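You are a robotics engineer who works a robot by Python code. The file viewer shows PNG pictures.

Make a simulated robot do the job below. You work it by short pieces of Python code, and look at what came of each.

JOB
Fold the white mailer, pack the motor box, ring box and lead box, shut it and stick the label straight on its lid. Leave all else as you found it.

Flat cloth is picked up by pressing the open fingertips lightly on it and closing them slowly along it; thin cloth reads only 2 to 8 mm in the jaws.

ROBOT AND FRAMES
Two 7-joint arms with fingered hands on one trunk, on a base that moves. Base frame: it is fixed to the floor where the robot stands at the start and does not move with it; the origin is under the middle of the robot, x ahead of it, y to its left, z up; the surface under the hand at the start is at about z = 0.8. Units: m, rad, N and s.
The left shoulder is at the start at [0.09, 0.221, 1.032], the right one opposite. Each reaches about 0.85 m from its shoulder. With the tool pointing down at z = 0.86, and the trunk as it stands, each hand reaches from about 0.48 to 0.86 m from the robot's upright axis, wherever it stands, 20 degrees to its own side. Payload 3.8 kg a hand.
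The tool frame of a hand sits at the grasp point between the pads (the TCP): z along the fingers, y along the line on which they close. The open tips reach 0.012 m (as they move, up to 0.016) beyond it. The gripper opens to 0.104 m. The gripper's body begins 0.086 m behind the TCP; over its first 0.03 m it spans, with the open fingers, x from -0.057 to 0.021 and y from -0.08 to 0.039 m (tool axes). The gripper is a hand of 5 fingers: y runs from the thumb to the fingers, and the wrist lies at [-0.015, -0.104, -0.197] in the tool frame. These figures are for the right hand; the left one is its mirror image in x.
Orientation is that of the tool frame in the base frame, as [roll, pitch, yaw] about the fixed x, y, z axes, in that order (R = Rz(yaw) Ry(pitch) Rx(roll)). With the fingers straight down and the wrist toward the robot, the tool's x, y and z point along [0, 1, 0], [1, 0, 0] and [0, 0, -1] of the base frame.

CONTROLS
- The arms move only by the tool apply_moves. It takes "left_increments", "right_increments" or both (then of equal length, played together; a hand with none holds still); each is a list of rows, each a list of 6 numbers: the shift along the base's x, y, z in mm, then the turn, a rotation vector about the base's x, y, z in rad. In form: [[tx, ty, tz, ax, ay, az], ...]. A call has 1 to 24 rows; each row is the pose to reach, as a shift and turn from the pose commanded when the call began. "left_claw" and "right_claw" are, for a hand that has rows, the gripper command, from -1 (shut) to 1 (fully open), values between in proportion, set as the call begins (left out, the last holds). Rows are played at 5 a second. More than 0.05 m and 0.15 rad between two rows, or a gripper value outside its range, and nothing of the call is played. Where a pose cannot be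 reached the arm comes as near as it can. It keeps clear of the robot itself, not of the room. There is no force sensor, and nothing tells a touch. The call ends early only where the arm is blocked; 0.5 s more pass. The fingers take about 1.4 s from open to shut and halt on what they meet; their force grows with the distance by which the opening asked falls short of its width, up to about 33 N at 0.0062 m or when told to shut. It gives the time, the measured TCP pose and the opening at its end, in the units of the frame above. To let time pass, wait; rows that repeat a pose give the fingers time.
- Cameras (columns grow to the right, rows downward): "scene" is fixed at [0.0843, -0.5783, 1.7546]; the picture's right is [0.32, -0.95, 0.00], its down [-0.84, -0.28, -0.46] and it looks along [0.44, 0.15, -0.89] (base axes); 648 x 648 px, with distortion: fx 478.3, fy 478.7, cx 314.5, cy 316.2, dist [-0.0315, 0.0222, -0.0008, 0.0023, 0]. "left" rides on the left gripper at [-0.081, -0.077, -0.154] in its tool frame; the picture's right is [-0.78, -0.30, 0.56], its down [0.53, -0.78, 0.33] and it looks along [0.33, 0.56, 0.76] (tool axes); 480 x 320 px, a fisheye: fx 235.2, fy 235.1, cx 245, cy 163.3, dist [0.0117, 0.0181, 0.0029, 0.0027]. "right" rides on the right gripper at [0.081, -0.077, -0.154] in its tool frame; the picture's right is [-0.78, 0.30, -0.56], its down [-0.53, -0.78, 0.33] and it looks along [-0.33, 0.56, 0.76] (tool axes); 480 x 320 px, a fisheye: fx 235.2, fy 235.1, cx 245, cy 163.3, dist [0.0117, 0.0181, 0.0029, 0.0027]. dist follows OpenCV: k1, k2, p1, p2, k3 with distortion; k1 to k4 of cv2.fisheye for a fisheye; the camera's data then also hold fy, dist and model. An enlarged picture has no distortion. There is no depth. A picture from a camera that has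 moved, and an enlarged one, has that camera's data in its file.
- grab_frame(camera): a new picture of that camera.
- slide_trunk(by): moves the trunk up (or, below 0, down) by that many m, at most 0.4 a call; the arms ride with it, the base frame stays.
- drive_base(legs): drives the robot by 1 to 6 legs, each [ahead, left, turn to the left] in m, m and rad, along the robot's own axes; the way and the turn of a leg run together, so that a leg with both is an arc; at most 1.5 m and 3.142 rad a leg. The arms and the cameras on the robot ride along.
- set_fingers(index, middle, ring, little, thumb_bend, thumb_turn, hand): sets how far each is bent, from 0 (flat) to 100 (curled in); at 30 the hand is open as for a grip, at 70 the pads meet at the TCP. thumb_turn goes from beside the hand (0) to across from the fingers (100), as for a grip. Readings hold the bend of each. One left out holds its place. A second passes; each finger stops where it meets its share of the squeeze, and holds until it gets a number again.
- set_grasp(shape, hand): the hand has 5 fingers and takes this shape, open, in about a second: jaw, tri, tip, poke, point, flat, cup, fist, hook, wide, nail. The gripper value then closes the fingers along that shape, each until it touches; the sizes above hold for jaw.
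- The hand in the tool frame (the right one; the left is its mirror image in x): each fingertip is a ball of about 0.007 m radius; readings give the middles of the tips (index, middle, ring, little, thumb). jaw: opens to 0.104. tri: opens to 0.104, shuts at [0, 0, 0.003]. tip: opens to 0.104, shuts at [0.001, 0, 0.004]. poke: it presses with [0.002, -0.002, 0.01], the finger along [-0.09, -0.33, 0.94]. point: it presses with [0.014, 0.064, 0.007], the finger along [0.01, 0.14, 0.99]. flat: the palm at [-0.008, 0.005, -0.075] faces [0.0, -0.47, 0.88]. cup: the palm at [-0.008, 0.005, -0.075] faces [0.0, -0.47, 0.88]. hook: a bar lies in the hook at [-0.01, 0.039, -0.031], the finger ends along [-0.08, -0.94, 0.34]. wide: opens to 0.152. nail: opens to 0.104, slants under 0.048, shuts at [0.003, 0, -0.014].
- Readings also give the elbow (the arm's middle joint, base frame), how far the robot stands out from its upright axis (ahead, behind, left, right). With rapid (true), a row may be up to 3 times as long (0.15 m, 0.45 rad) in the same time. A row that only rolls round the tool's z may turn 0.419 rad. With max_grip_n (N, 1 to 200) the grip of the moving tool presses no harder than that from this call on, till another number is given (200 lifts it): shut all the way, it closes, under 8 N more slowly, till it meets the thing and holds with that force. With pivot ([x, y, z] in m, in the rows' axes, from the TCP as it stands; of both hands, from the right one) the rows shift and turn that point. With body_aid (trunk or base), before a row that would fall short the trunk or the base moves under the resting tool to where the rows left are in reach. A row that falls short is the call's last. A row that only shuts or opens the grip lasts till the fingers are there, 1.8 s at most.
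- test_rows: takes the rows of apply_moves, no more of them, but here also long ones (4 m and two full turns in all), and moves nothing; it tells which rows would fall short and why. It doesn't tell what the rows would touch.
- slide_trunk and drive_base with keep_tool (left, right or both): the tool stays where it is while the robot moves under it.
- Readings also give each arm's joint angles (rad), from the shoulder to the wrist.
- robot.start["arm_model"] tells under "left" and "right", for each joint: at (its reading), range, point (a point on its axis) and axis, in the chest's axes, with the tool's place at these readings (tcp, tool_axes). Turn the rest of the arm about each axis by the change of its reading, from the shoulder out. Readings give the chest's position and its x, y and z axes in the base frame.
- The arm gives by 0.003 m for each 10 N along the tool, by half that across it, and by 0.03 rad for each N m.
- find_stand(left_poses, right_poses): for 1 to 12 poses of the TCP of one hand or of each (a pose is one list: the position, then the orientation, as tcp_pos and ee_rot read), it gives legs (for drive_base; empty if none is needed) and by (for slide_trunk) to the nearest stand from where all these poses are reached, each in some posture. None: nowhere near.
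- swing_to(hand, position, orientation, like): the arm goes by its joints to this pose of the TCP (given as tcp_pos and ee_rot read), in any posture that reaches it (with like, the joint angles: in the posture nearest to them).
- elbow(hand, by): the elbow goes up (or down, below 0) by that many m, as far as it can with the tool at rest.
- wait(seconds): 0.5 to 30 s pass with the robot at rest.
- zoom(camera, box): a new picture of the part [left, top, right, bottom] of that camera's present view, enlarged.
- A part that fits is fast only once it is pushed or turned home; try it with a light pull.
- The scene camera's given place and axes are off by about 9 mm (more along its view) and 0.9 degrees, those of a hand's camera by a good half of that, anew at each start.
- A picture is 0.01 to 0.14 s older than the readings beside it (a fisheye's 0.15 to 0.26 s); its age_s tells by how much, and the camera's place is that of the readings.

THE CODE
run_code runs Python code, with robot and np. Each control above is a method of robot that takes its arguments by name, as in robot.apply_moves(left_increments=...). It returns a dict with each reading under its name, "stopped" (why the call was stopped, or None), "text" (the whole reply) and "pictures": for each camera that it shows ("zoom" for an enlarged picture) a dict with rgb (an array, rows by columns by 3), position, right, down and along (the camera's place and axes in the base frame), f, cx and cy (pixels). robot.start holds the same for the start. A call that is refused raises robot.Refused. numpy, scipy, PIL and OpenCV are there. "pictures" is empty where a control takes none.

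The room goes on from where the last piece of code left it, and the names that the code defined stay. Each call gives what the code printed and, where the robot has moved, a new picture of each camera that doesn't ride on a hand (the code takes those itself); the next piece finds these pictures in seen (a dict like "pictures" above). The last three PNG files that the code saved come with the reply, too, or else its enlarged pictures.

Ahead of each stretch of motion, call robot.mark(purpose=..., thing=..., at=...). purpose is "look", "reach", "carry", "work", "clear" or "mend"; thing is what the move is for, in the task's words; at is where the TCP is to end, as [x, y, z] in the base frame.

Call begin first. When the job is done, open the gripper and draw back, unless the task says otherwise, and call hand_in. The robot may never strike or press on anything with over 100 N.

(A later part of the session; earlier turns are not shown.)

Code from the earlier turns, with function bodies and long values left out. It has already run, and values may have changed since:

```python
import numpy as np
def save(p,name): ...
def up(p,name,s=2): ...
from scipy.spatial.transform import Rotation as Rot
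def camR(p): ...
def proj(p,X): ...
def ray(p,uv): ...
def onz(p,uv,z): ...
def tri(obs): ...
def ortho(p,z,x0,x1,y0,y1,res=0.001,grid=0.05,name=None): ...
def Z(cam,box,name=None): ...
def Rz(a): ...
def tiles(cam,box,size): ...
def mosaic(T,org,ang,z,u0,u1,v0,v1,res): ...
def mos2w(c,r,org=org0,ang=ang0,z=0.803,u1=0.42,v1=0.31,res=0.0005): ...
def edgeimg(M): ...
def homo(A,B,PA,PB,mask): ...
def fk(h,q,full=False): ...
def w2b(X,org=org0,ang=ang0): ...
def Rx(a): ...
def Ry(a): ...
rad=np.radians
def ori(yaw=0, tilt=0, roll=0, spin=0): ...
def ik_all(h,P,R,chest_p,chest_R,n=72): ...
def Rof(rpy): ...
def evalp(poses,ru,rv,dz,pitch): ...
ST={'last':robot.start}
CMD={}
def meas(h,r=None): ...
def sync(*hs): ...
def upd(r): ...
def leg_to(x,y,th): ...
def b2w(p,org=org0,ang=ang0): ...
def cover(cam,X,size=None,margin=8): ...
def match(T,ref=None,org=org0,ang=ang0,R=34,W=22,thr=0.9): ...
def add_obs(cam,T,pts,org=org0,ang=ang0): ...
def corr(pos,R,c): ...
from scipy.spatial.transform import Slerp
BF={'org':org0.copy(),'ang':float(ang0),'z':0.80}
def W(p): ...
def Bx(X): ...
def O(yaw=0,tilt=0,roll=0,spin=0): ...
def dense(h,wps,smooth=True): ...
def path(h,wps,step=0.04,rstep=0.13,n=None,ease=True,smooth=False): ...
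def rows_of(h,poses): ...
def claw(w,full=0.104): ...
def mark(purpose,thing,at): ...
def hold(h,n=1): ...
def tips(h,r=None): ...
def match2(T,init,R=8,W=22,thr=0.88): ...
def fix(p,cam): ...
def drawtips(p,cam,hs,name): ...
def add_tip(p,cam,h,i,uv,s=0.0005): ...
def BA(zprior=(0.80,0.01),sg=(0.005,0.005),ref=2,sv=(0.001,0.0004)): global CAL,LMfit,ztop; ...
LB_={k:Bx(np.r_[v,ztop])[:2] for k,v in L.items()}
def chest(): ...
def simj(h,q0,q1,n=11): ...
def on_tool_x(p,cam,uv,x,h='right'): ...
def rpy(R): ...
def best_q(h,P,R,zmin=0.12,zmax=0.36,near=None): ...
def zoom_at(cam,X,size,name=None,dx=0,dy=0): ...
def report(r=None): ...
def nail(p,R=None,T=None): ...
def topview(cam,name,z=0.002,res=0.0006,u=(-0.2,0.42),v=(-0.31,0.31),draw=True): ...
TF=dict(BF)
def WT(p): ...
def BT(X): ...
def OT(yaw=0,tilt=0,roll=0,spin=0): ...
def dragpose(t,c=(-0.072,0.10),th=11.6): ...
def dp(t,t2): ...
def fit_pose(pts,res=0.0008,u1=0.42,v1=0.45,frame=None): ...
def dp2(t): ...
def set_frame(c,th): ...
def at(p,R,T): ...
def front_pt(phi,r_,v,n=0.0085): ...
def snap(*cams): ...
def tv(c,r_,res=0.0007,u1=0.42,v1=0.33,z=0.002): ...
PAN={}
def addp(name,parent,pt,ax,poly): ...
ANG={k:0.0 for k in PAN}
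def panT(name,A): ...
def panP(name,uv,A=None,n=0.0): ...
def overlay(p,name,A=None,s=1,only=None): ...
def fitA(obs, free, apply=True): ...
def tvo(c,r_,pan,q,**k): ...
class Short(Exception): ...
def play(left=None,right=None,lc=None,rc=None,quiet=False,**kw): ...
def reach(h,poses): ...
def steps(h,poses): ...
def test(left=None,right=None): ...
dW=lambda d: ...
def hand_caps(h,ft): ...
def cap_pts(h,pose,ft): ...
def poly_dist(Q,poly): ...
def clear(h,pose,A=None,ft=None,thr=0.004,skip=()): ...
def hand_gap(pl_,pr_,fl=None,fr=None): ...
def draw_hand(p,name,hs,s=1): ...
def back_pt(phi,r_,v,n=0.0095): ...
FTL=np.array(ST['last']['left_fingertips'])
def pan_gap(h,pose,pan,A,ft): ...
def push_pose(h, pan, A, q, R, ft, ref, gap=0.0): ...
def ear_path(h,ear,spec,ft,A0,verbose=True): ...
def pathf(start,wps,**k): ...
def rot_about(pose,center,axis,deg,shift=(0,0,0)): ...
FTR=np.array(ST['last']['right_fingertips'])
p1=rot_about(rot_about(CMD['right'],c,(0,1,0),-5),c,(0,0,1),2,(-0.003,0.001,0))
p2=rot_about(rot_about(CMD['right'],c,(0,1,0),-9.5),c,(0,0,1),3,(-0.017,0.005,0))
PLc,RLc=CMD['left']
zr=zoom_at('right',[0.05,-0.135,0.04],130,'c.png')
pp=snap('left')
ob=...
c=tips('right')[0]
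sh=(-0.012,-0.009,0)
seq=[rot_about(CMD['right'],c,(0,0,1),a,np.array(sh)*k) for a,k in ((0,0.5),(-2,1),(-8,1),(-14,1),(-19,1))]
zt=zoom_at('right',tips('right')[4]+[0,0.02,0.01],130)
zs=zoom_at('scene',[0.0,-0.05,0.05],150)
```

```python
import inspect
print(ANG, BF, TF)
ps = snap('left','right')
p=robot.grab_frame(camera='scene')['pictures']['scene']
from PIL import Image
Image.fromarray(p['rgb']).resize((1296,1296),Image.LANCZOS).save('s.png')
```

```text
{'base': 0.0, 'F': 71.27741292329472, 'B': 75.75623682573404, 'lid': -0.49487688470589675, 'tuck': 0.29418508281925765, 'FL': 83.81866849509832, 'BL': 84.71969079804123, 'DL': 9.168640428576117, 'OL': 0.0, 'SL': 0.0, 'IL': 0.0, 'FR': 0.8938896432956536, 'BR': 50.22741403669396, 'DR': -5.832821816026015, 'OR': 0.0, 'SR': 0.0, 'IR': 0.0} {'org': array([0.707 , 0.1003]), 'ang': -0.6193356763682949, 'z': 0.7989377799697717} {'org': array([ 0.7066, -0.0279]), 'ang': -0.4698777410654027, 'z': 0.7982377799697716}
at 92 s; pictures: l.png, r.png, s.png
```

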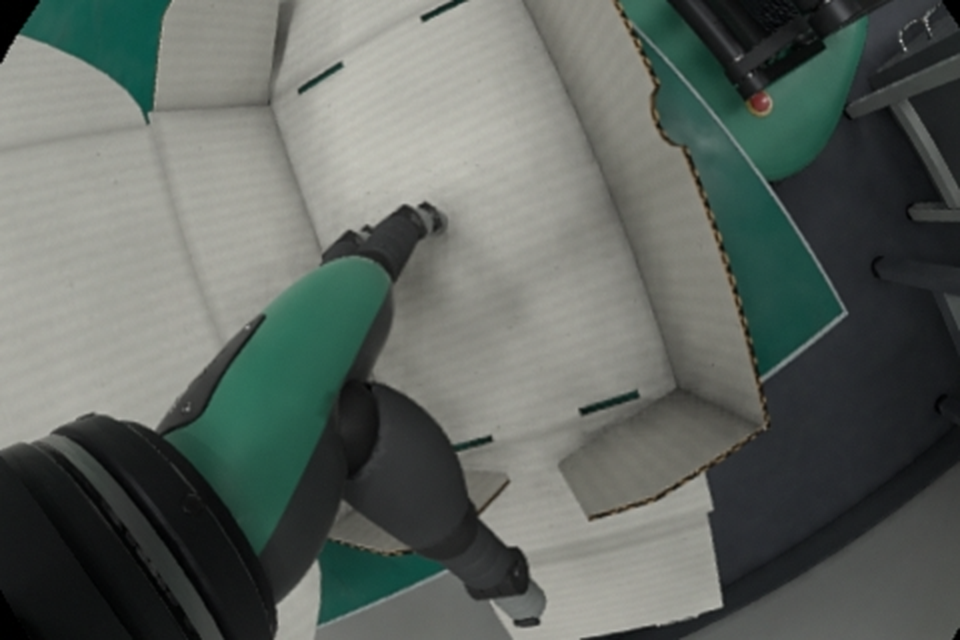

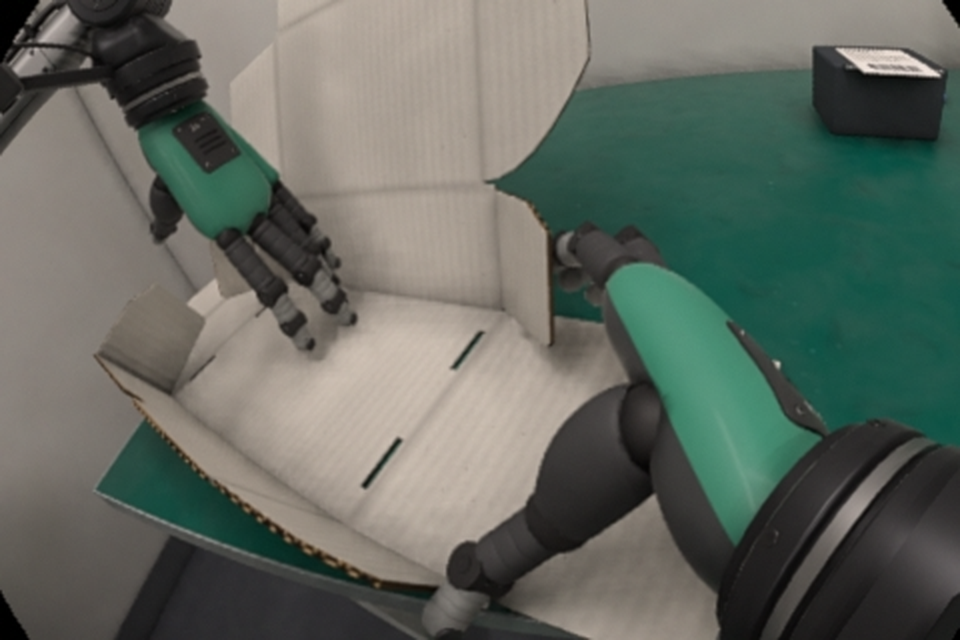

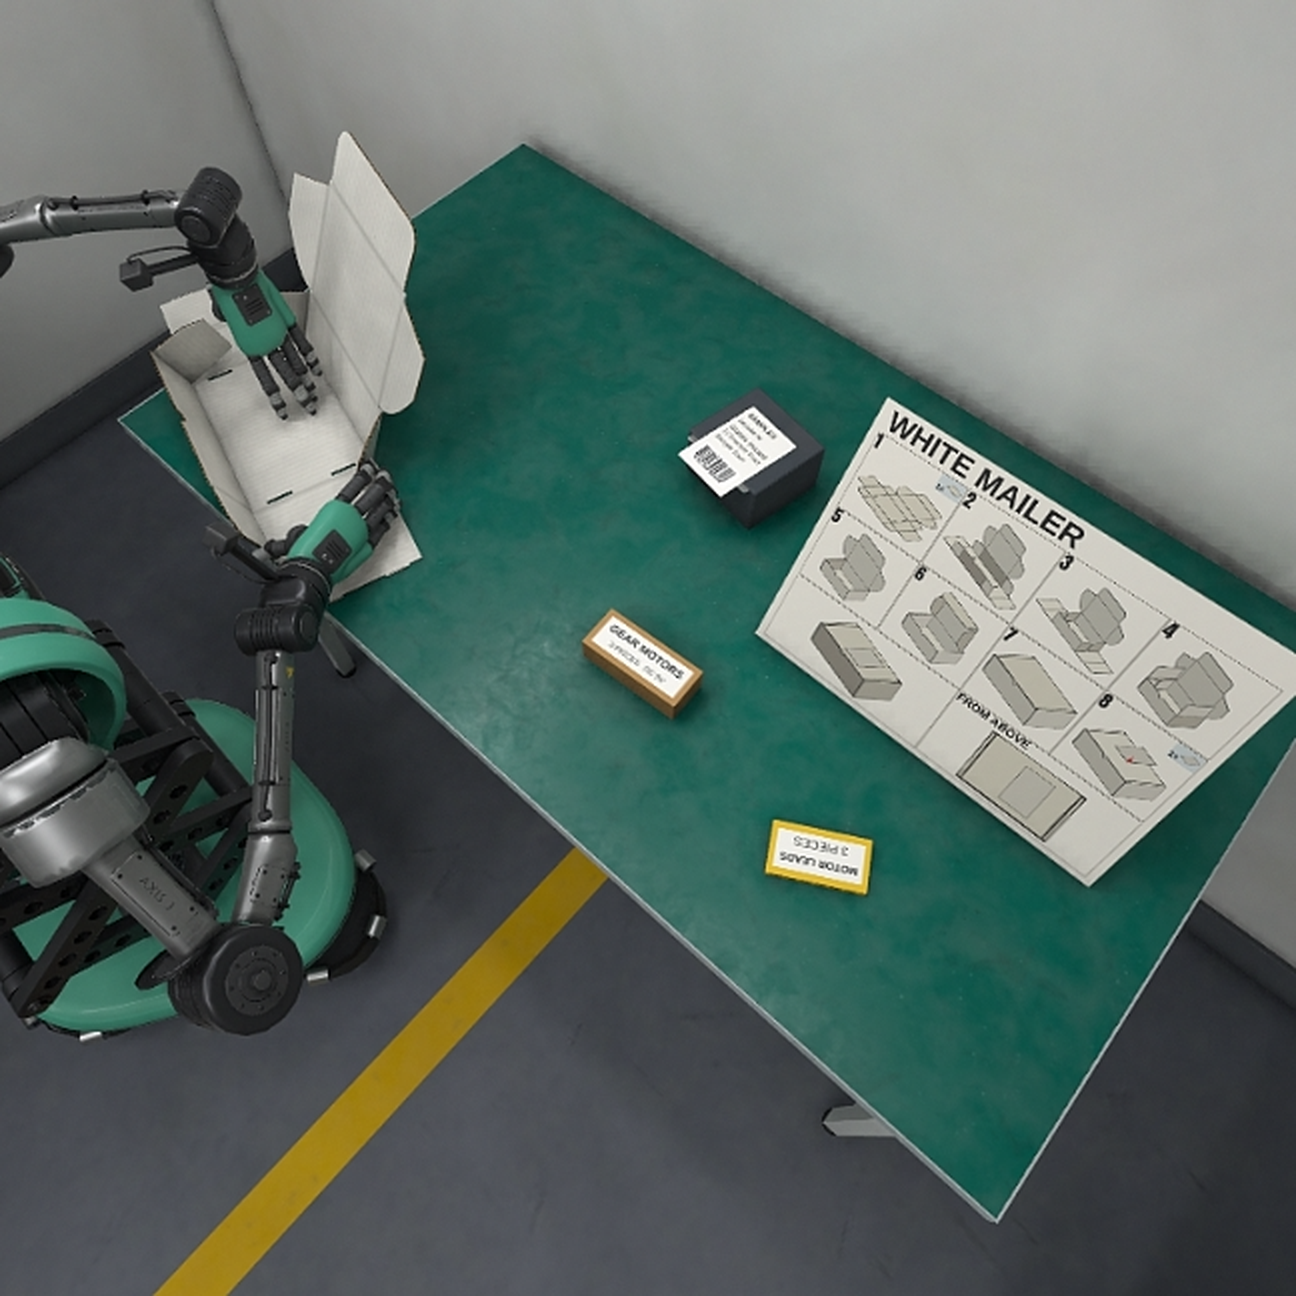

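```python
print(LB_)
for k,v in PAN.items(): print(k,v[0],np.round(v[1],4),np.round(v[2],3),np.round(v[3][:,:2],4).tolist())
pl,pr=ps['left'],ps['right']
h2=lambda x,y:((x+0.5)/2-0.5,(y+0.5)/2-0.5)
obs=[(pl,h2(320,78),'base',(0.042,-0.115)),(pl,h2(609,402),'base',(-0.042,0.115)),(pr,h2(467,350),'base',(0.042,-0.115)),(pr,h2(382,463),'base',(-0.042,-0.115)),
(zs,(178,216),'base',(-0.042,0.115)),(zs,(309,477),'base',(-0.042,-0.115)),(zs,(445,418),'base',(0.042,-0.115))]
fitA(obs,['du','dv','th'])
overlay(pl,'l.png',s=2); overlay(pr,'r.png',s=2); overlay(zs,'z.png')
```

```text
{'P1': array([ 0.0739, -0.2837]), 'P2': array([-0.0744, -0.2842]), 'P3': array([ 0.0807, -0.2017]), 'P4': array([-0.0811, -0.2021]), 'P5': array([ 0.2824, -0.1797]), 'P6': array([0.2826, 0.1796]), 'P7': array([ 0.314 , -0.1118]), 'P8': array([0.3141, 0.1105]), 'P9': array([-0.1579, -0.1197]), 'RB': array([ 0.0422, -0.1151]), 'RF': array([-0.042, -0.115]), 'LB': array([0.0421, 0.115 ]), 'LF': array([-0.0423,  0.1151]), 'P10': array([0.1395, 0.1936]), 'P11': array([ 0.1397, -0.1937]), 'Q1': array([0.0736, 0.2837]), 'Q3': array([0.0809, 0.2002]), 'Q4': array([-0.081 ,  0.1999]), 'Q9': array([-0.1576,  0.1186]), 'N': array([-0.1507,  0.    ]), 'E1': array([-0.14 , -0.194]), 'E2': array([-0.1524, -0.1694]), 'E3': array([ 0.1524, -0.1688]), 'E4': array([0.1525, 0.1683]), 'D1': array([ 0.2258, -0.1797]), 'D2': array([0.2275, 0.1797]), 'T1': array([ 0.3819, -0.0982]), 'T2': array([0.3821, 0.0985]), 'C1': array([ 0.158 , -0.1194]), 'C2': array([0.1577, 0.1182]), 'C3': array([ 0.0799, -0.1199]), 'C4': array([-0.0813, -0.1196]), 'C5': array([0.08  , 0.1181]), 'C6': array([-0.0812,  0.1184])}
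base None [0.    0.    0.001] [1. 0. 0.] [[-0.08, -0.1205], [0.08, -0.1205], [0.08, 0.1205], [-0.08, 0.1205]]
F base [-0.08   0.     0.001] [0. 1. 0.] [[-0.08, -0.119], [-0.1578, -0.119], [-0.1578, -0.011], [-0.147, 0.0], [-0.1578, 0.011], [-0.1578, 0.119], [-0.08, 0.119]]
B base [0.08  0.    0.001] [ 0. -1.  0.] [[0.08, -0.119], [0.1578, -0.119], [0.1578, 0.119], [0.08, 0.119]]
lid B [0.1578 0.     0.001 ] [ 0. -1.  0.] [[0.1578, -0.111], [0.314, -0.111], [0.314, 0.111], [0.1578, 0.111]]
tuck lid [0.313 0.    0.001] [ 0. -1.  0.] [[0.313, -0.106], [0.366, -0.106], [0.381, -0.099], [0.386, -0.085], [0.386, 0.085], [0.381, 0.099], [0.366, 0.106], [0.313, 0.106]]
FL F [0.     0.1185 0.001 ] [1. 0. 0.] [[-0.083, 0.119], [-0.083, 0.19], [-0.087, 0.194], [-0.1397, 0.194], [-0.1524, 0.169], [-0.156, 0.119]]
BL B [0.     0.1185 0.001 ] [1. 0. 0.] [[0.083, 0.119], [0.083, 0.19], [0.087, 0.194], [0.1397, 0.194], [0.1524, 0.169], [0.156, 0.119]]
DL lid [0.     0.1105 0.001 ] [1. 0. 0.] [[0.161, 0.111], [0.163, 0.122], [0.172, 0.139], [0.19, 0.157], [0.2265, 0.1797], [0.2825, 0.1797], [0.307, 0.111]]
OL base [0.    0.121 0.001] [1. 0. 0.] [[-0.081, 0.121], [-0.081, 0.201], [0.081, 0.201], [0.081, 0.121]]
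SL OL [0.     0.2005 0.001 ] [1. 0. 0.] [[-0.077, 0.2005], [-0.077, 0.207], [0.077, 0.207], [0.077, 0.2005]]
IL SL [0.    0.207 0.001] [1. 0. 0.] [[-0.077, 0.207], [-0.074, 0.284], [-0.057, 0.284], [-0.055, 0.287], [-0.029, 0.287], [-0.027, 0.284], [0.027, 0.284], [0.029, 0.287], [0.055, 0.287], [0.057, 0.284], [0.074, 0.284], [0.077, 0.207]]
FR F [ 0.     -0.1185  0.001 ] [-1.  0.  0.] [[-0.083, -0.119], [-0.083, -0.19], [-0.087, -0.194], [-0.1397, -0.194], [-0.1524, -0.169], [-0.156, -0.119]]
BR B [ 0.     -0.1185  0.001 ] [-1.  0.  0.] [[0.083, -0.119], [0.083, -0.19], [0.087, -0.194], [0.1397, -0.194], [0.1524, -0.169], [0.156, -0.119]]
DR lid [ 0.     -0.1105  0.001 ] [-1.  0.  0.] [[0.161, -0.111], [0.163, -0.122], [0.172, -0.139], [0.19, -0.157], [0.2265, -0.1797], [0.2825, -0.1797], [0.307, -0.111]]
OR base [ 0.    -0.121  0.001] [-1.  0.  0.] [[-0.081, -0.121], [-0.081, -0.201], [0.081, -0.201], [0.081, -0.121]]
SR OR [ 0.     -0.2005  0.001 ] [-1.  0.  0.] [[-0.077, -0.2005], [-0.077, -0.207], [0.077, -0.207], [0.077, -0.2005]]
IR SR [ 0.    -0.207  0.001] [-1.  0.  0.] [[-0.077, -0.207], [-0.074, -0.284], [-0.057, -0.284], [-0.055, -0.287], [-0.029, -0.287], [-0.027, -0.284], [0.027, -0.284], [0.029, -0.287], [0.055, -0.287], [0.057, -0.284], [0.074, -0.284], [0.077, -0.207]]
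{'du': 1.9, 'dv': 13.8, 'th': -6.2} res mm [3.7 2.6 3.5 2.8 0.6 0.6 0.6]
frame in T [-0.0538  0.1279  0.0007] -14.786252184613582
at 92 s; pictures: l.png, r.png, z.png
```

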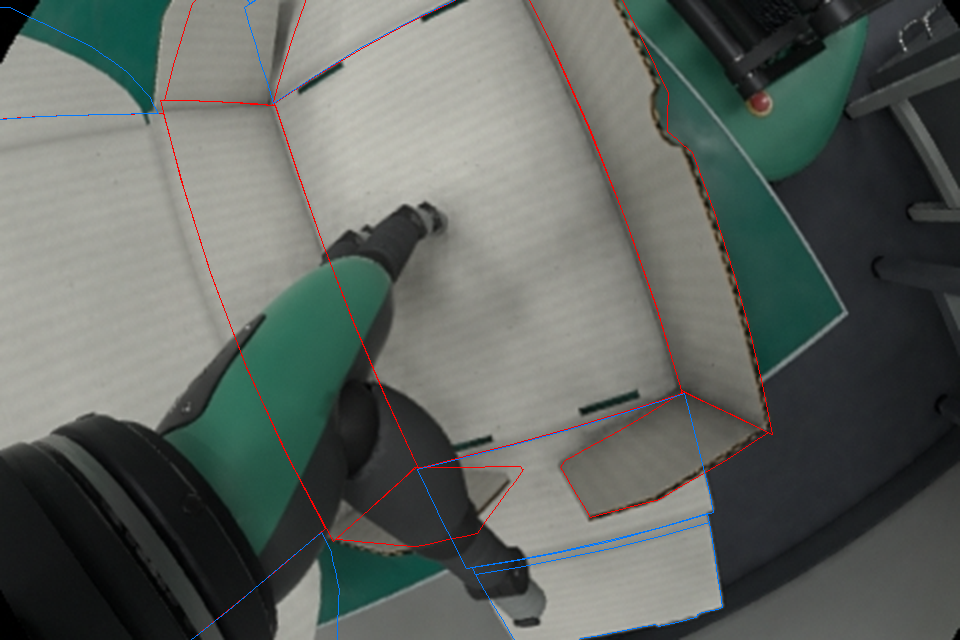

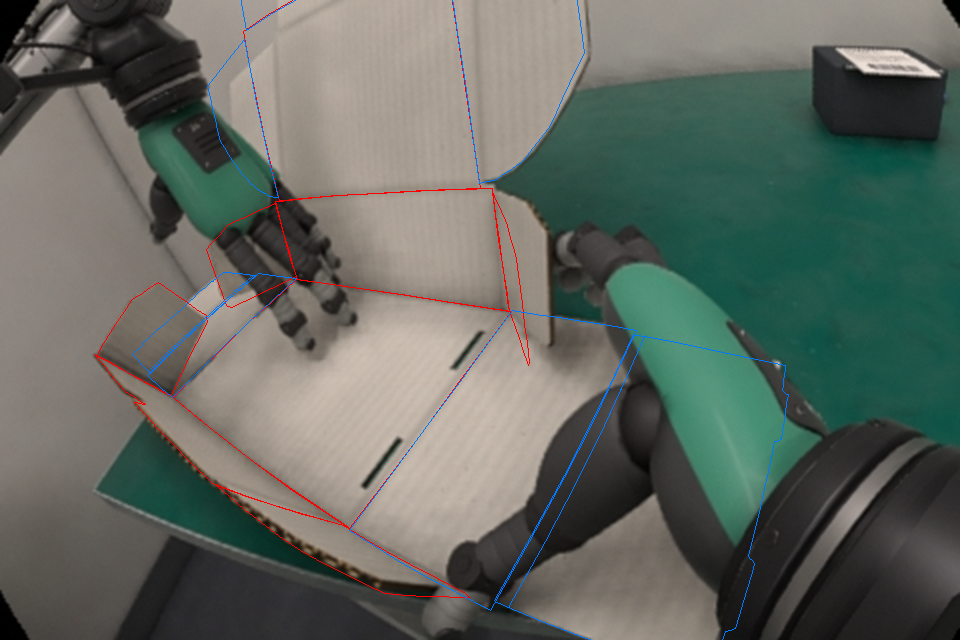

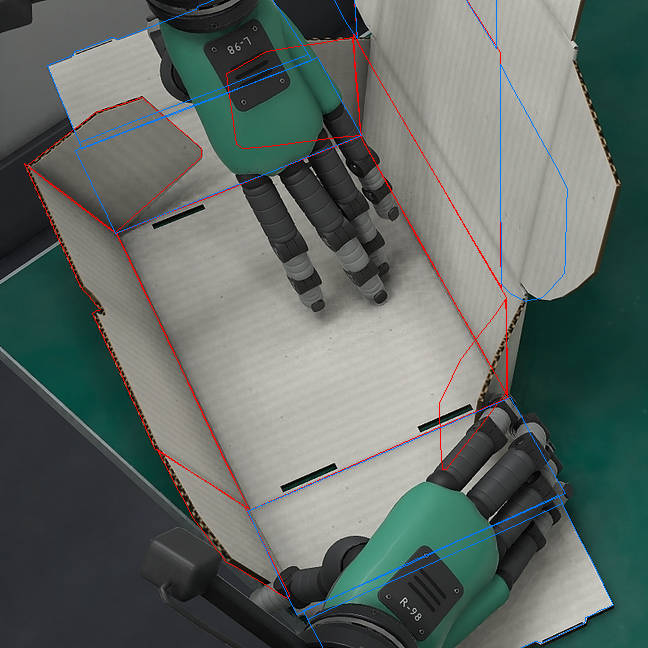

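```python
obs=[(zs,(28,166),'F',(-0.1578,0.119)),(zs,(139,97),'FL',(-0.1397,0.194)),(zs,(528,294),'B',(0.1578,-0.119)),(pr,h2(551,344),'BR',(0.083,-0.192)),(pr,h2(549,232),'BR',(0.1397,-0.194)),(zt,(252,326),'FR',(-0.1397,-0.194)),(zs,(619,183),'DR',(0.2825,-0.1797)),(zs,(594,271),'DR',(0.2265,-0.1797))]
fitA(obs,['F','FL','B','BR','FR','lid','DR'])
np.set_printoptions(precision=4,suppress=True)
print('R tips',tips('right')); print('L tips',tips('left'))
print('FTR',FTR); print('FTL',FTL)
for h in ('left','right'):
    P,R=meas(h); print(h,'TCP box',Bx(P),'cmd',Bx(CMD[h][0]),'axes in box',(Rz(-BF['ang'])@R).T, clear(h,(P,R),thr=0.01))
for k,q in (('FR',(-0.083,-0.194)),('FR',(-0.1397,-0.194)),('FR',(-0.1524,-0.169)),('BR',(0.083,-0.194)),('BR',(0.1397,-0.194))): print(k,panP(k,q,ANG))
print(ST['last']['text'])
z1=zoom_at('right',[-0.1,-0.18,0.04],160,'z1.png'); z2=zoom_at('scene',[-0.05,-0.18,0.04],108,'z2.png')
```

```text
{'F': 70.8, 'FL': 82.9, 'B': 66.1, 'BR': 41.9, 'FR': 3.0, 'lid': -2.6, 'DR': 3.2} res mm [2.6 1.  0.4 1.8 0.9 2.  0.1 0.6]
R tips [[ 0.0672 -0.1646  0.0532]
 [ 0.0714 -0.174   0.0395]
 [ 0.0769 -0.1856  0.0284]
 [ 0.0748 -0.213   0.0239]
 [-0.0936 -0.1981  0.0226]]
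L tips [[ 0.0057 -0.0054  0.0193]
 [ 0.0378 -0.0077  0.0102]
 [ 0.0491  0.0066  0.0158]
 [ 0.0678  0.0191  0.0383]
 [-0.0016  0.1399  0.1108]]
FTR [[ 0.0065  0.0818 -0.0137]
 [-0.0107  0.0828 -0.0133]
 [-0.0272  0.0844 -0.017 ]
 [-0.045   0.077  -0.037 ]
 [-0.0004 -0.0831 -0.0151]]
FTL [[-0.0107  0.0953 -0.0255]
 [ 0.01    0.1064 -0.0201]
 [ 0.0325  0.0982 -0.0244]
 [ 0.0541  0.0761 -0.037 ]
 [ 0.0133 -0.0727 -0.0058]]
left TCP box [-0.0034  0.0853  0.0606] cmd [-0.006   0.0873  0.0547] axes in box [[ 0.9674  0.25   -0.041 ]
 [ 0.1676 -0.7529 -0.6365]
 [-0.19    0.6088 -0.7702]] base:m3+0 table:m3+3
right TCP box [-0.0123 -0.1715  0.0276] cmd [-0.012  -0.1702  0.0281] axes in box [[-0.2274  0.5345  0.814 ]
 [ 0.9723  0.1711  0.1592]
 [-0.0542  0.8276 -0.5586]] FR:t3+1 BR:i3-2
FR [-0.0773 -0.1939  0.0051]
FR [-0.0959 -0.1939  0.0587]
FR [-0.1013 -0.1689  0.0703]
BR [ 0.0351 -0.1747  0.0242]
BR [ 0.058  -0.1747  0.076 ]
clock: 92.5
left_tcp_pos: [0.7708, 0.1764, 0.8595]
left_ee_rot: [-2.451, 0.041, -0.475]
left_gripper_width: 0.1564
left_shape: fingers
left_bend: [1.0, 0.0, 0.0, 0.0, 15.0, 100.0]
left_fingertips: [[-0.0122, 0.0961, -0.0252], [0.0186, 0.109, -0.0257], [0.0329, 0.0966, -0.0234], [0.0532, 0.0759, -0.0367], [0.0133, -0.0727, -0.0058]]
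left_joint angles: [1.747, 0.712, -1.326, 1.677, 1.518, -1.815, -0.628]
left_elbow: [0.6912, 0.4387, 1.0205]
right_tcp_pos: [0.5933, -0.0094, 0.8265]
right_ee_rot: [2.864, -0.951, 1.245]
right_gripper_width: 0.1512
right_shape: wide
right_bend: [14.0, 16.0, 12.0, 0.0, 0.0, 100.0]
right_fingertips: [[0.0065, 0.0825, -0.013], [-0.0107, 0.0828, -0.0133], [-0.0272, 0.0844, -0.017], [-0.045, 0.077, -0.037], [0.0002, -0.0844, -0.0149]]
right_joint angles: [0.08, 0.871, -0.269, 2.492, 0.555, -0.642, 1.274]
right_elbow: [0.0977, -0.1887, 0.8403]
right joints allow a turn about the tool's z of: [0.0, -5.411]
trunk travel left (down, up): [-0.13, 0.327]
robot x, y, heading: [0.2242, 0.2414, -0.466]
stands out: [0.592, 0.39, 0.463, 0.517]
chest position: [0.2685, 0.2172, 1.0476]
chest axes: [[0.8577, -0.4339, -0.2758], [0.4515, 0.8923, 0.0003], [0.246, -0.1248, 0.9612]]
at 92 s; pictures: z1.png, z2.png
```

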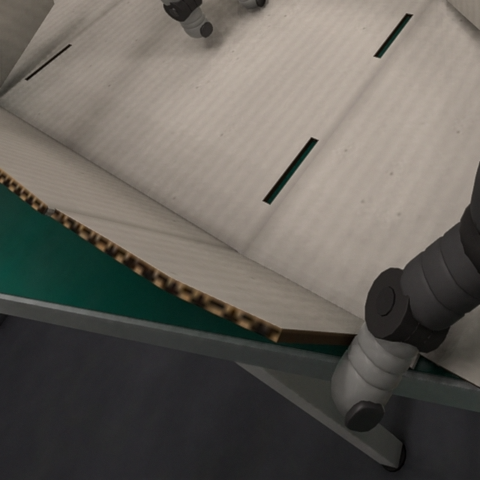

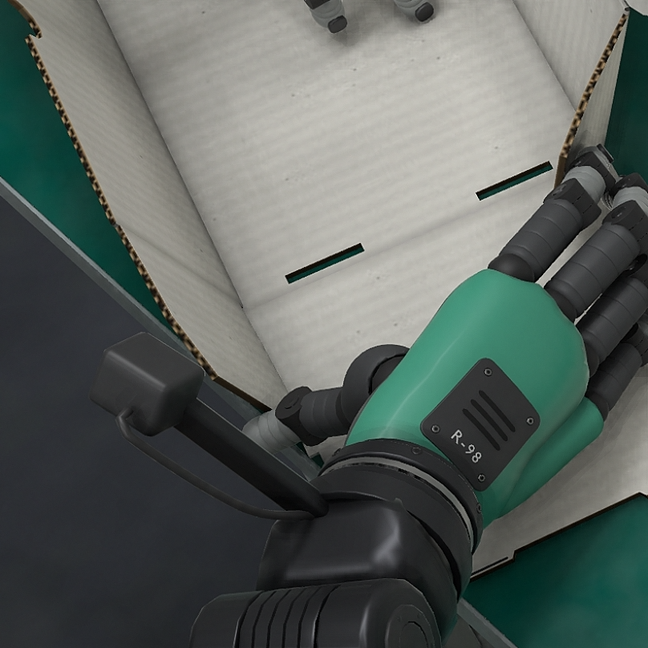

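```python
def ftw(w,h='right'):
    J0=np.array([[0.006,0.007,0.004],[-0.011,0.007,0.004],[-0.027,0.008,0],[-0.042,0.01,-0.012],[0,-0.008,0.003]])
    J1=np.array([[0.006,0.059,0.003],[-0.011,0.059,0.004],[-0.028,0.06,0],[-0.043,0.057,-0.019],[0,-0.06,0.002]])
    ws=np.array([0,0.104,0.151]); L=[np.prod([(w-ws[j])/(ws[i]-ws[j]) for j in range(3) if j!=i]) for i in range(3)]
    F=L[0]*J0+L[1]*J1+L[2]*FTR
    return F*np.array([1 if h=='right' else -1,1,1])
def two_tip(ft,ia,ib,Xa,Xb,zdir):
    # tool pose that puts tip ia at Xa and points the line ia->ib at Xb, tool z as near zdir (box frame) as it can
    a=ft[ib]-ft[ia]; b=np.array(Xb,float)-np.array(Xa,float)
    def tr(e,z):
        e=e/np.linalg.norm(e); z=np.array(z,float); z=z-e*(z@e); z/=np.linalg.norm(z); return np.stack([e,z,np.cross(e,z)],1)
    Rb=tr(b,zdir)@tr(a,[0,0,1]).T; R=Rz(BF['ang'])@Rb
    mid=(np.array(Xa)+np.array(Xb))/2
    return (W(mid)-R@((ft[ia]+ft[ib])/2),R)
def ear_min(h,pose,ft,ear,A):
    X,rr,nm=cap_pts(h,pose,ft)
    sel=np.array([(n[0]=='t')==(ear[0]=='F') and n[0] in 'imrlt' for n in nm])
    for e in np.arange(110,-20,-1.):
        A2=dict(A); A2[ear]=e; R,t=panT(ear,A2); d=poly_dist((X[sel]-t)@R,PAN[ear][3])-rr[sel]-0.0013
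        if d.min()<0:
            i=np.argmin(d); q=((X[sel][i]-t)@R); return e,np.array(nm)[sel][i],round(abs(q[1])-0.1185,3),round(abs(q[0])-0.08,3)
    return None
w1=0.119; ft1=ftw(w1); print(ft1,np.linalg.norm(ft1[0]-ft1[4]))
G1=two_tip(ft1,0,4,[0.065,-0.158,0.058],[-0.067,-0.172,0.050],[0,0.85,-0.53])
print(Bx(G1[0]),(Rz(-BF['ang'])@G1[1]).T)
for Fa,Ba in ((72,68),(80,78),(88,86)):
    A=dict(ANG,F=Fa,B=Ba); print(Fa,Ba,ear_min('right',G1,ft1,'FR',A),ear_min('right',G1,ft1,'BR',A))
print('now',ear_min('right',meas('right'),ST['last']['right_fingertips'],'FR',ANG),ear_min('right',meas('right'),ST['last']['right_fingertips'],'BR',ANG))
s1=path('right',[G1],n=4); test(right=s1)
w2=0.127; ft2=ftw(w2)
G2=two_tip(ft2,0,4,[0.069,-0.139,0.059],[-0.072,-0.141,0.056],[0,0.85,-0.53])
for Fa,Ba in ((80,78),(88,86),(92,92)):
    A=dict(ANG,F=Fa,B=Ba); print(Fa,Ba,ear_min('right',G2,ft2,'FR',A),ear_min('right',G2,ft2,'BR',A), clear('right',G2,A,ft2,0.006,skip=('FR','BR')))
test(right=pathf(CMD['right'],[G1,G2]))
for Ba in (70,80,85,90,92): print(Ba,clear('left',meas('left'),dict(ANG,B=Ba,lid=0),thr=0.02,skip=('base',)))
```

```text
[[ 0.0061  0.0663 -0.0012]
 [-0.0109  0.0666 -0.0004]
 [-0.0278  0.0677 -0.0043]
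 [-0.0435  0.0635 -0.0237]
 [-0.0001 -0.0674 -0.0023]] 0.1338727341024459
[-0.0004 -0.1651  0.0505] [[-0.0606  0.5301  0.8458]
 [ 0.997   0.0738  0.0252]
 [-0.049   0.8447 -0.5329]]
72 68 (np.float64(35.0), np.str_('t3'), np.float64(0.059), np.float64(0.043)) (np.float64(51.0), np.str_('i3'), np.float64(0.052), np.float64(0.047))
80 78 (np.float64(30.0), np.str_('t2'), np.float64(0.077), np.float64(0.057)) (np.float64(44.0), np.str_('i3'), np.float64(0.047), np.float64(0.053))
88 86 (np.float64(25.0), np.str_('t2'), np.float64(0.074), np.float64(0.06)) (np.float64(36.0), np.str_('i3'), np.float64(0.043), np.float64(0.056))
now (np.float64(1.0), np.str_('t3'), np.float64(0.08), np.float64(0.025)) (np.float64(44.0), np.str_('i3'), np.float64(0.056), np.float64(0.043))
right d 0.250..0.254 step 0.007 0.046 every row is in reach
80 78 (np.float64(56.0), np.str_('t3'), np.float64(0.027), np.float64(0.053)) (np.float64(64.0), np.str_('i3'), np.float64(0.029), np.float64(0.055)) 
88 86 (np.float64(45.0), np.str_('t3'), np.float64(0.023), np.float64(0.055)) (np.float64(56.0), np.str_('i3'), np.float64(0.024), np.float64(0.057)) 
92 92 (np.float64(37.0), np.str_('t3'), np.float64(0.021), np.float64(0.055)) (np.float64(46.0), np.str_('i3'), np.float64(0.02), np.float64(0.058)) 
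right d 0.250..0.252 step 0.024 0.097 every row is in reach
70 B:l3+15 table:m3+3
80 B:l3+10 table:m3+3
85 B:l3+7 lid:l1+15 table:m3+3
90 B:l3+3 lid:l1+9 tuck:wrist+7 table:m3+3
92 B:l3+2 lid:wrist+2 tuck:wrist-2 table:m3+3
at 92 s; pictures: scene
```

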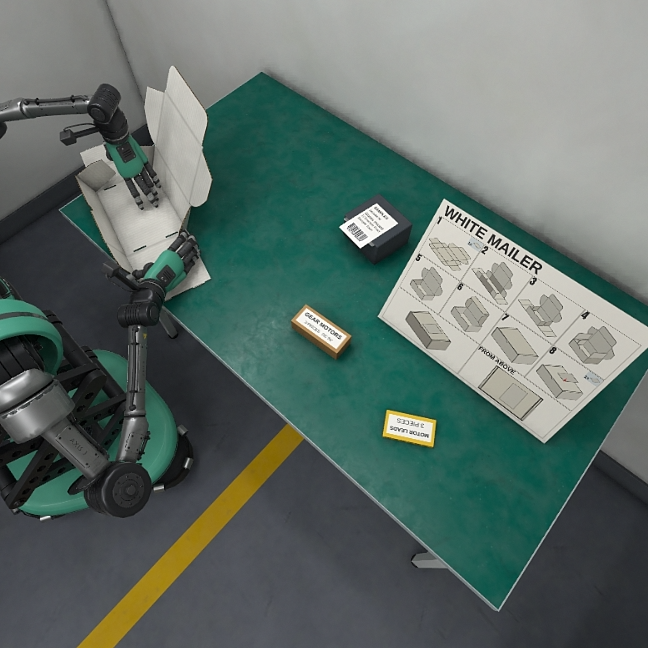

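```python
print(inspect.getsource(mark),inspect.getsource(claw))
mark('work','white mailer: front and back walls by their right ears',G1[0])
r=play(right=path('right',[G1],n=3),rc=claw(w1,0.152))
print(tips('right'))
ps=snap('left','right'); zs=zoom_at('scene',[0,0,0.04],162,'z.png')
```

```text
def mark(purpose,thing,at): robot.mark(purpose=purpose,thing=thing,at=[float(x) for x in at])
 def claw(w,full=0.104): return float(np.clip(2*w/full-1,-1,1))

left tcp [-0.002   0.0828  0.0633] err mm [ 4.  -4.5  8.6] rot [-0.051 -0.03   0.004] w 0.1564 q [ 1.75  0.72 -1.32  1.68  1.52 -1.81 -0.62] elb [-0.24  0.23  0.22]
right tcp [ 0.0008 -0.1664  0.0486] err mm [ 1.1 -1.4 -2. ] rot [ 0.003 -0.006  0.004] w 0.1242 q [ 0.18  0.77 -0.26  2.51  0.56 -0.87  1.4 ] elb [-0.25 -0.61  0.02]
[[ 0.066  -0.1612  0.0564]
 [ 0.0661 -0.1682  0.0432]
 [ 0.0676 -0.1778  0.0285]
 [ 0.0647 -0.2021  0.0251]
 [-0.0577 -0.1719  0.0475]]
at 96 s; pictures: scene, l.png, r.png, z.png
```

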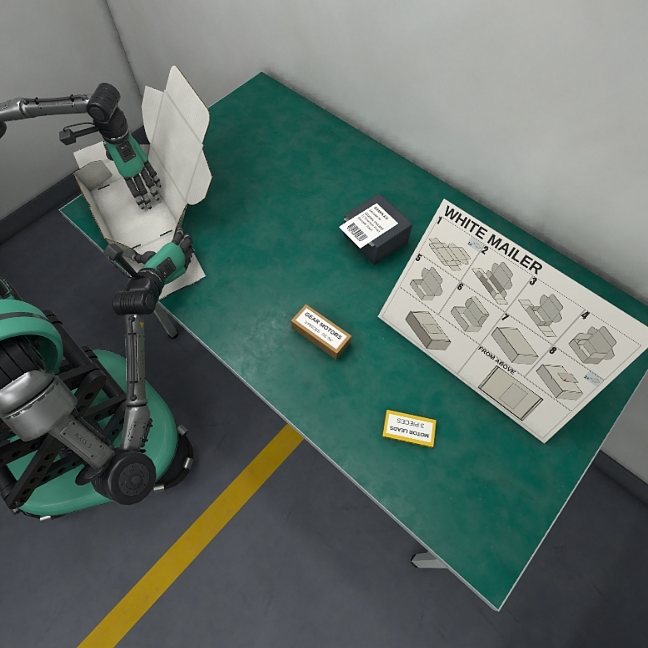

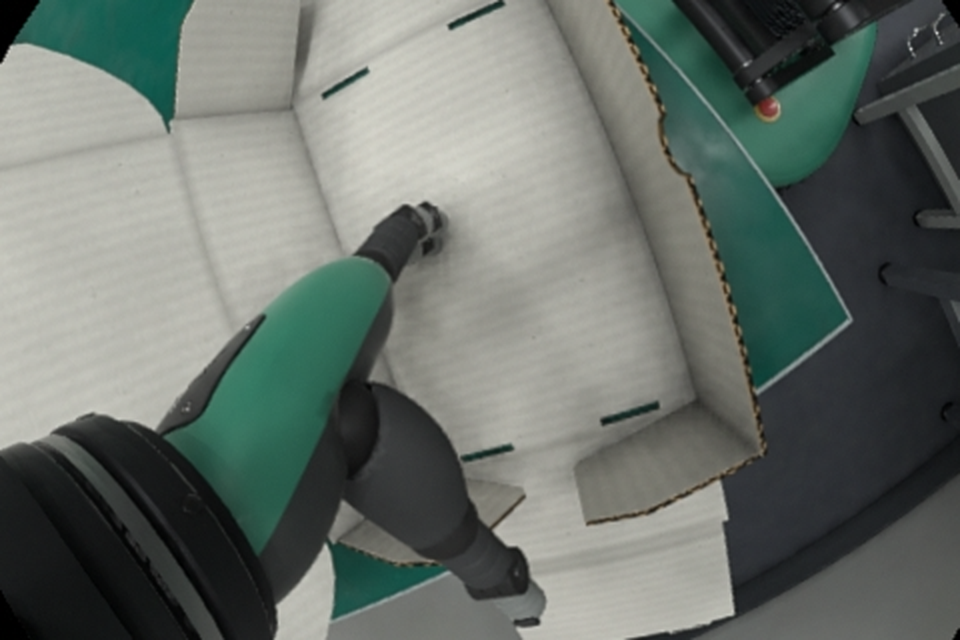

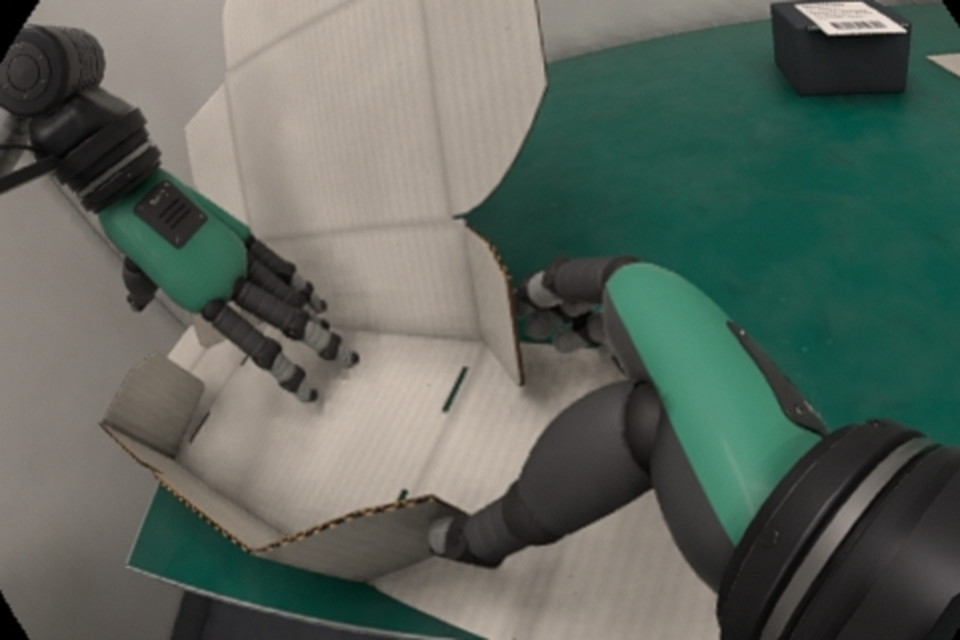

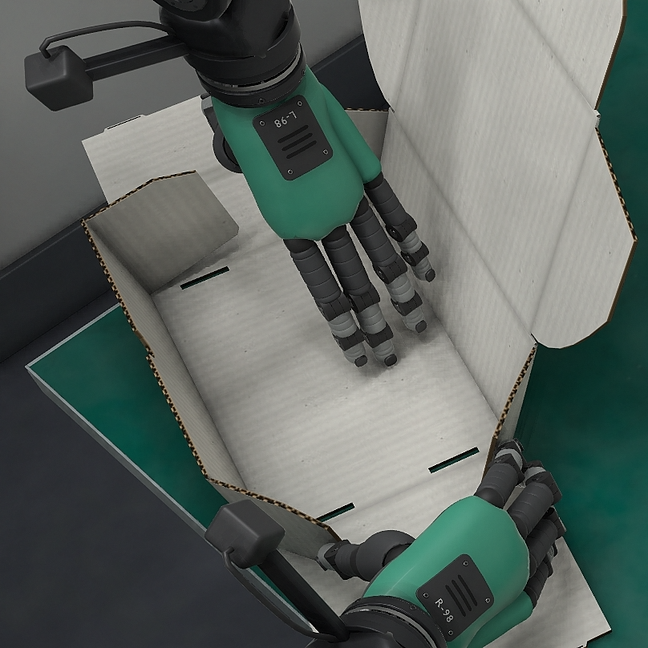

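```python
pl,pr=ps['left'],ps['right']
obs=[(pl,h2(345,83),'base',(0.042,-0.115)),(pl,h2(476,15),'base',(-0.042,-0.115)),(pl,h2(630,413),'base',(-0.042,0.115)),(pr,h2(455,389),'base',(0.042,-0.115)),
(zs,(205,277),'base',(-0.042,0.115)),(zs,(454,460),'base',(0.042,-0.115)),(zs,(83,222),'F',(-0.1578,0.119)),(zs,(205,479),'F',(-0.1578,-0.119)),(zs,(194,172),'FL',(-0.1397,0.194)),(zs,(534,345),'B',(0.1578,-0.119)),
(pr,h2(433,496),'FR',(-0.1397,-0.194)),(pr,h2(254,551),'F',(-0.1578,-0.119)),(pr,h2(522,384),'BR',(0.083,-0.192)),(zs,(637,240),'DR',(0.2825,-0.1797)),(zs,(609,322),'DR',(0.2265,-0.1797))]
fitA(obs,['du','dv','th','F','FL','B','BR','FR','lid','DR'])
overlay(zs,'z.png'); overlay(pr,'r.png',s=2)
print(tips('right')); print(tips('left')); print(ST['last']['right_fingertips'],ST['last']['right_bend'],ST['last']['left_fingertips'])
print(robot.start['arm_model']['right'])
```

```text
{'du': -10.8, 'dv': 8.2, 'th': 1.0, 'F': 81.2, 'FL': 80.4, 'B': 63.9, 'BR': 45.7, 'FR': 42.4, 'lid': -4.1, 'DR': 1.5} res mm [5.1 3.3 4.9 3.2 2.4 2.3 1.2 2.4 1.9 2.5 0.7 4.8 3.7 0.6 0.4]
frame in T [-0.0621  0.1386  0.0007] -13.805569943542611
[[ 0.0738 -0.1707  0.0564]
 [ 0.0739 -0.1777  0.0432]
 [ 0.0752 -0.1873  0.0285]
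 [ 0.0719 -0.2116  0.0251]
 [-0.05   -0.1793  0.0475]]
[[ 0.0182 -0.0169  0.0233]
 [ 0.03   -0.0103  0.0118]
 [ 0.0618 -0.0056  0.02  ]
 [ 0.0805  0.007   0.0425]
 [ 0.0122  0.1297  0.1127]]
[[0.005, 0.0656, -0.003], [-0.0099, 0.0648, -0.0019], [-0.0275, 0.0651, -0.0022], [-0.043, 0.0602, -0.0209], [0.0001, -0.0587, -0.0012]] [28.0, 27.0, 26.0, 25.0, 12.0, 99.0] [[-0.0122, 0.0961, -0.0252], [0.0012, 0.1002, -0.0143], [0.0329, 0.0966, -0.0234], [0.0532, 0.0759, -0.0367], [0.0133, -0.0727, -0.0058]]
{'at': [1.32261, 2.4199, -0.80355, 2.17259, 2.1663, -1.00339, -0.08482], 'range': [[-1.15192, 2.96706], [-0.40143, 2.56563], [-2.56563, 2.56563], [0.03491, 2.51327], [-2.86234, 2.86234], [-2.00713, 2.00713], [-3.00197, 3.00197]], 'point': [[0.0397, -0.152, 0.0002], [0.0397, -0.221, 0.0002], [-0.0241, -0.2789, 0.0164], [-0.1542, -0.4299, 0.0705], [-0.0635, -0.4625, 0.1215], [0.1444, -0.4785, 0.2005], [0.1886, -0.4785, 0.1677]], 'axis': [[0.0, -1.0, 0.0001], [-0.2453, -0.0001, -0.9694], [-0.7278, -0.6606, 0.1842], [-0.268, 0.5213, 0.8102], [0.9324, -0.0715, 0.3544], [-0.0505, -0.9964, -0.068], [0.8029, -0.0001, -0.5961]], 'slides': [False, False, False, False, False, False, False], 'tcp': [0.3003, -0.4635, 0.0408], 'tool_axes': [[0.0001, 1.0, 0.0], [0.9593, -0.0001, 0.2825], [0.2825, 0.0, -0.9593]]}
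at 96 s; pictures: z.png, r.png
```

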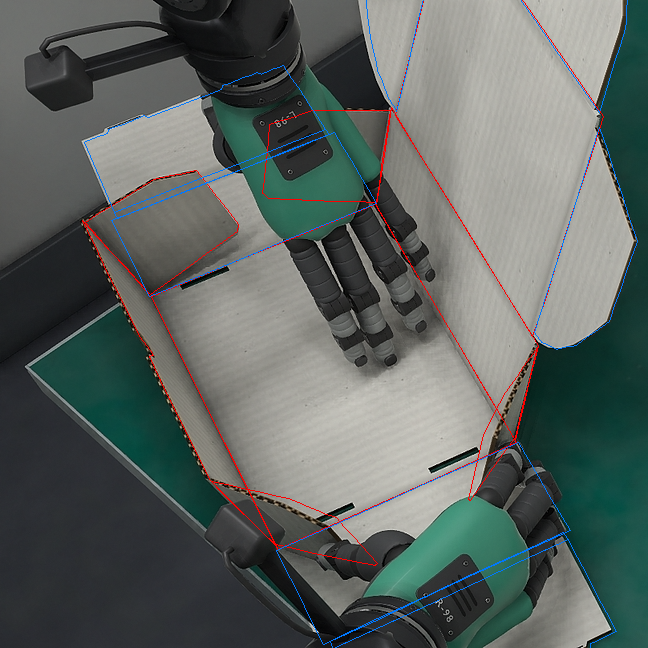

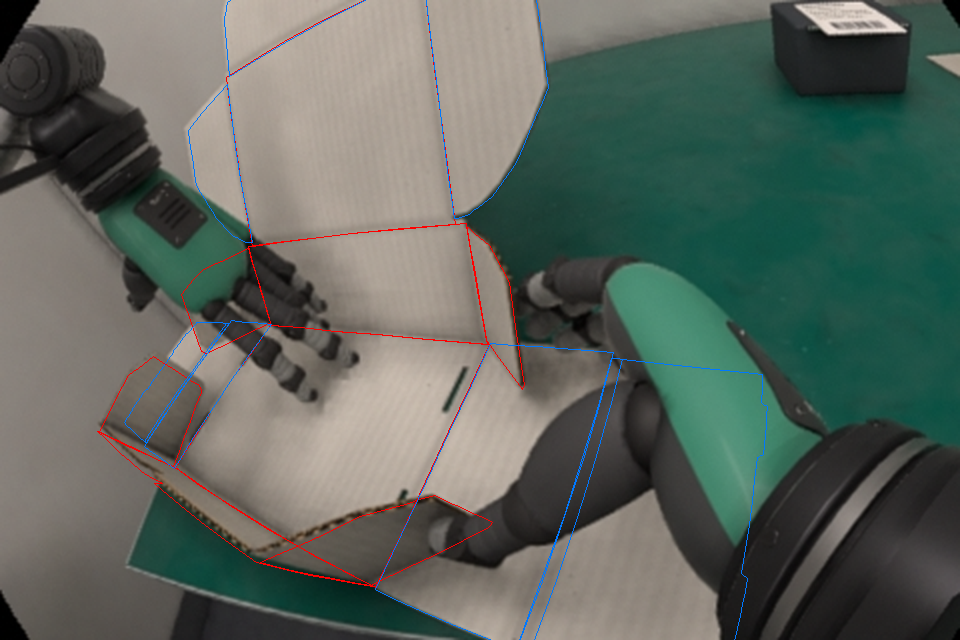

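```python
ftW=FTR.copy()
G2=two_tip(ftW,0,4,[0.090,-0.136,0.059],[-0.075,-0.140,0.056],[0,0.85,-0.53])
print(Bx(G2[0]),Bx(CMD['right'][0]),(Rz(-BF['ang'])@G2[1]).T)
for Fa,Ba in ((72,60),(78,66),(84,72)):
    A=dict(ANG,F=Fa,B=Ba); print(Fa,Ba,ear_min('right',G2,ftW,'FR',A),ear_min('right',G2,ftW,'BR',A), clear('right',G2,A,ftW,0.006,skip=('FR','BR')))
P0,R0_=CMD['right']
sl=Slerp([0,1],Rot.from_matrix([R0_,G2[1]]))
s2=[(P0+(G2[0]-P0)*t,sl(t).as_matrix()) for t in (0.33,0.62,0.86,1.0)]
test(right=s2)
```

```text
[ 0.0081 -0.1274  0.0473] [ 0.0074 -0.1734  0.0505] [[ 0.0136  0.5291  0.8484]
 [ 0.9999 -0.0051 -0.0128]
 [-0.0025  0.8485 -0.5292]]
72 60 (np.float64(63.0), np.str_('t3'), np.float64(0.029), np.float64(0.051)) (np.float64(68.0), np.str_('i3'), np.float64(0.025), np.float64(0.055)) 
78 66 (np.float64(57.0), np.str_('t3'), np.float64(0.025), np.float64(0.053)) (np.float64(62.0), np.str_('i3'), np.float64(0.021), np.float64(0.057)) 
84 72 (np.float64(49.0), np.str_('t3'), np.float64(0.022), np.float64(0.054)) (np.float64(52.0), np.str_('i3'), np.float64(0.017), np.float64(0.058)) 
right d 0.254..0.265 step 0.015 0.024 every row is in reach
at 96 s; pictures: scene
```

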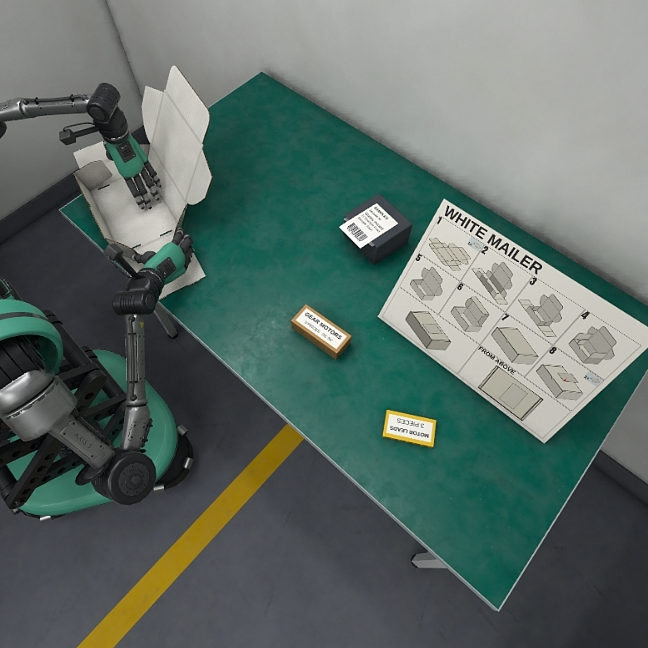

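```python
mark('work','white mailer: front and back walls by their right ears',G2[0])
r=play(right=s2,rc=1.0)
print(tips('right'))
ps=snap('right'); zs=zoom_at('scene',[0,0,0.04],162,'z.png')
```

```text
left tcp [0.0092 0.0749 0.0621] err mm [ 3.1 -4.1  7.4] rot [-0.048 -0.029  0.006] w 0.1565 q [ 1.74  0.72 -1.32  1.68  1.52 -1.8  -0.63] elb [-0.22  0.23  0.22]
right tcp [ 0.0091 -0.1279  0.0467] err mm [ 1.  -0.5 -0.6] rot [ 0.001 -0.005 -0.001] w 0.1511 q [ 0.31  0.56 -0.46  2.46  0.33 -1.03  1.5 ] elb [-0.24 -0.56 -0.01]
[[ 0.0922 -0.1373  0.0581]
 [ 0.0912 -0.1452  0.0437]
 [ 0.093  -0.1575  0.0312]
 [ 0.0841 -0.182   0.0264]
 [-0.074  -0.145   0.0499]]
at 98 s; pictures: scene, r.png, z.png
```

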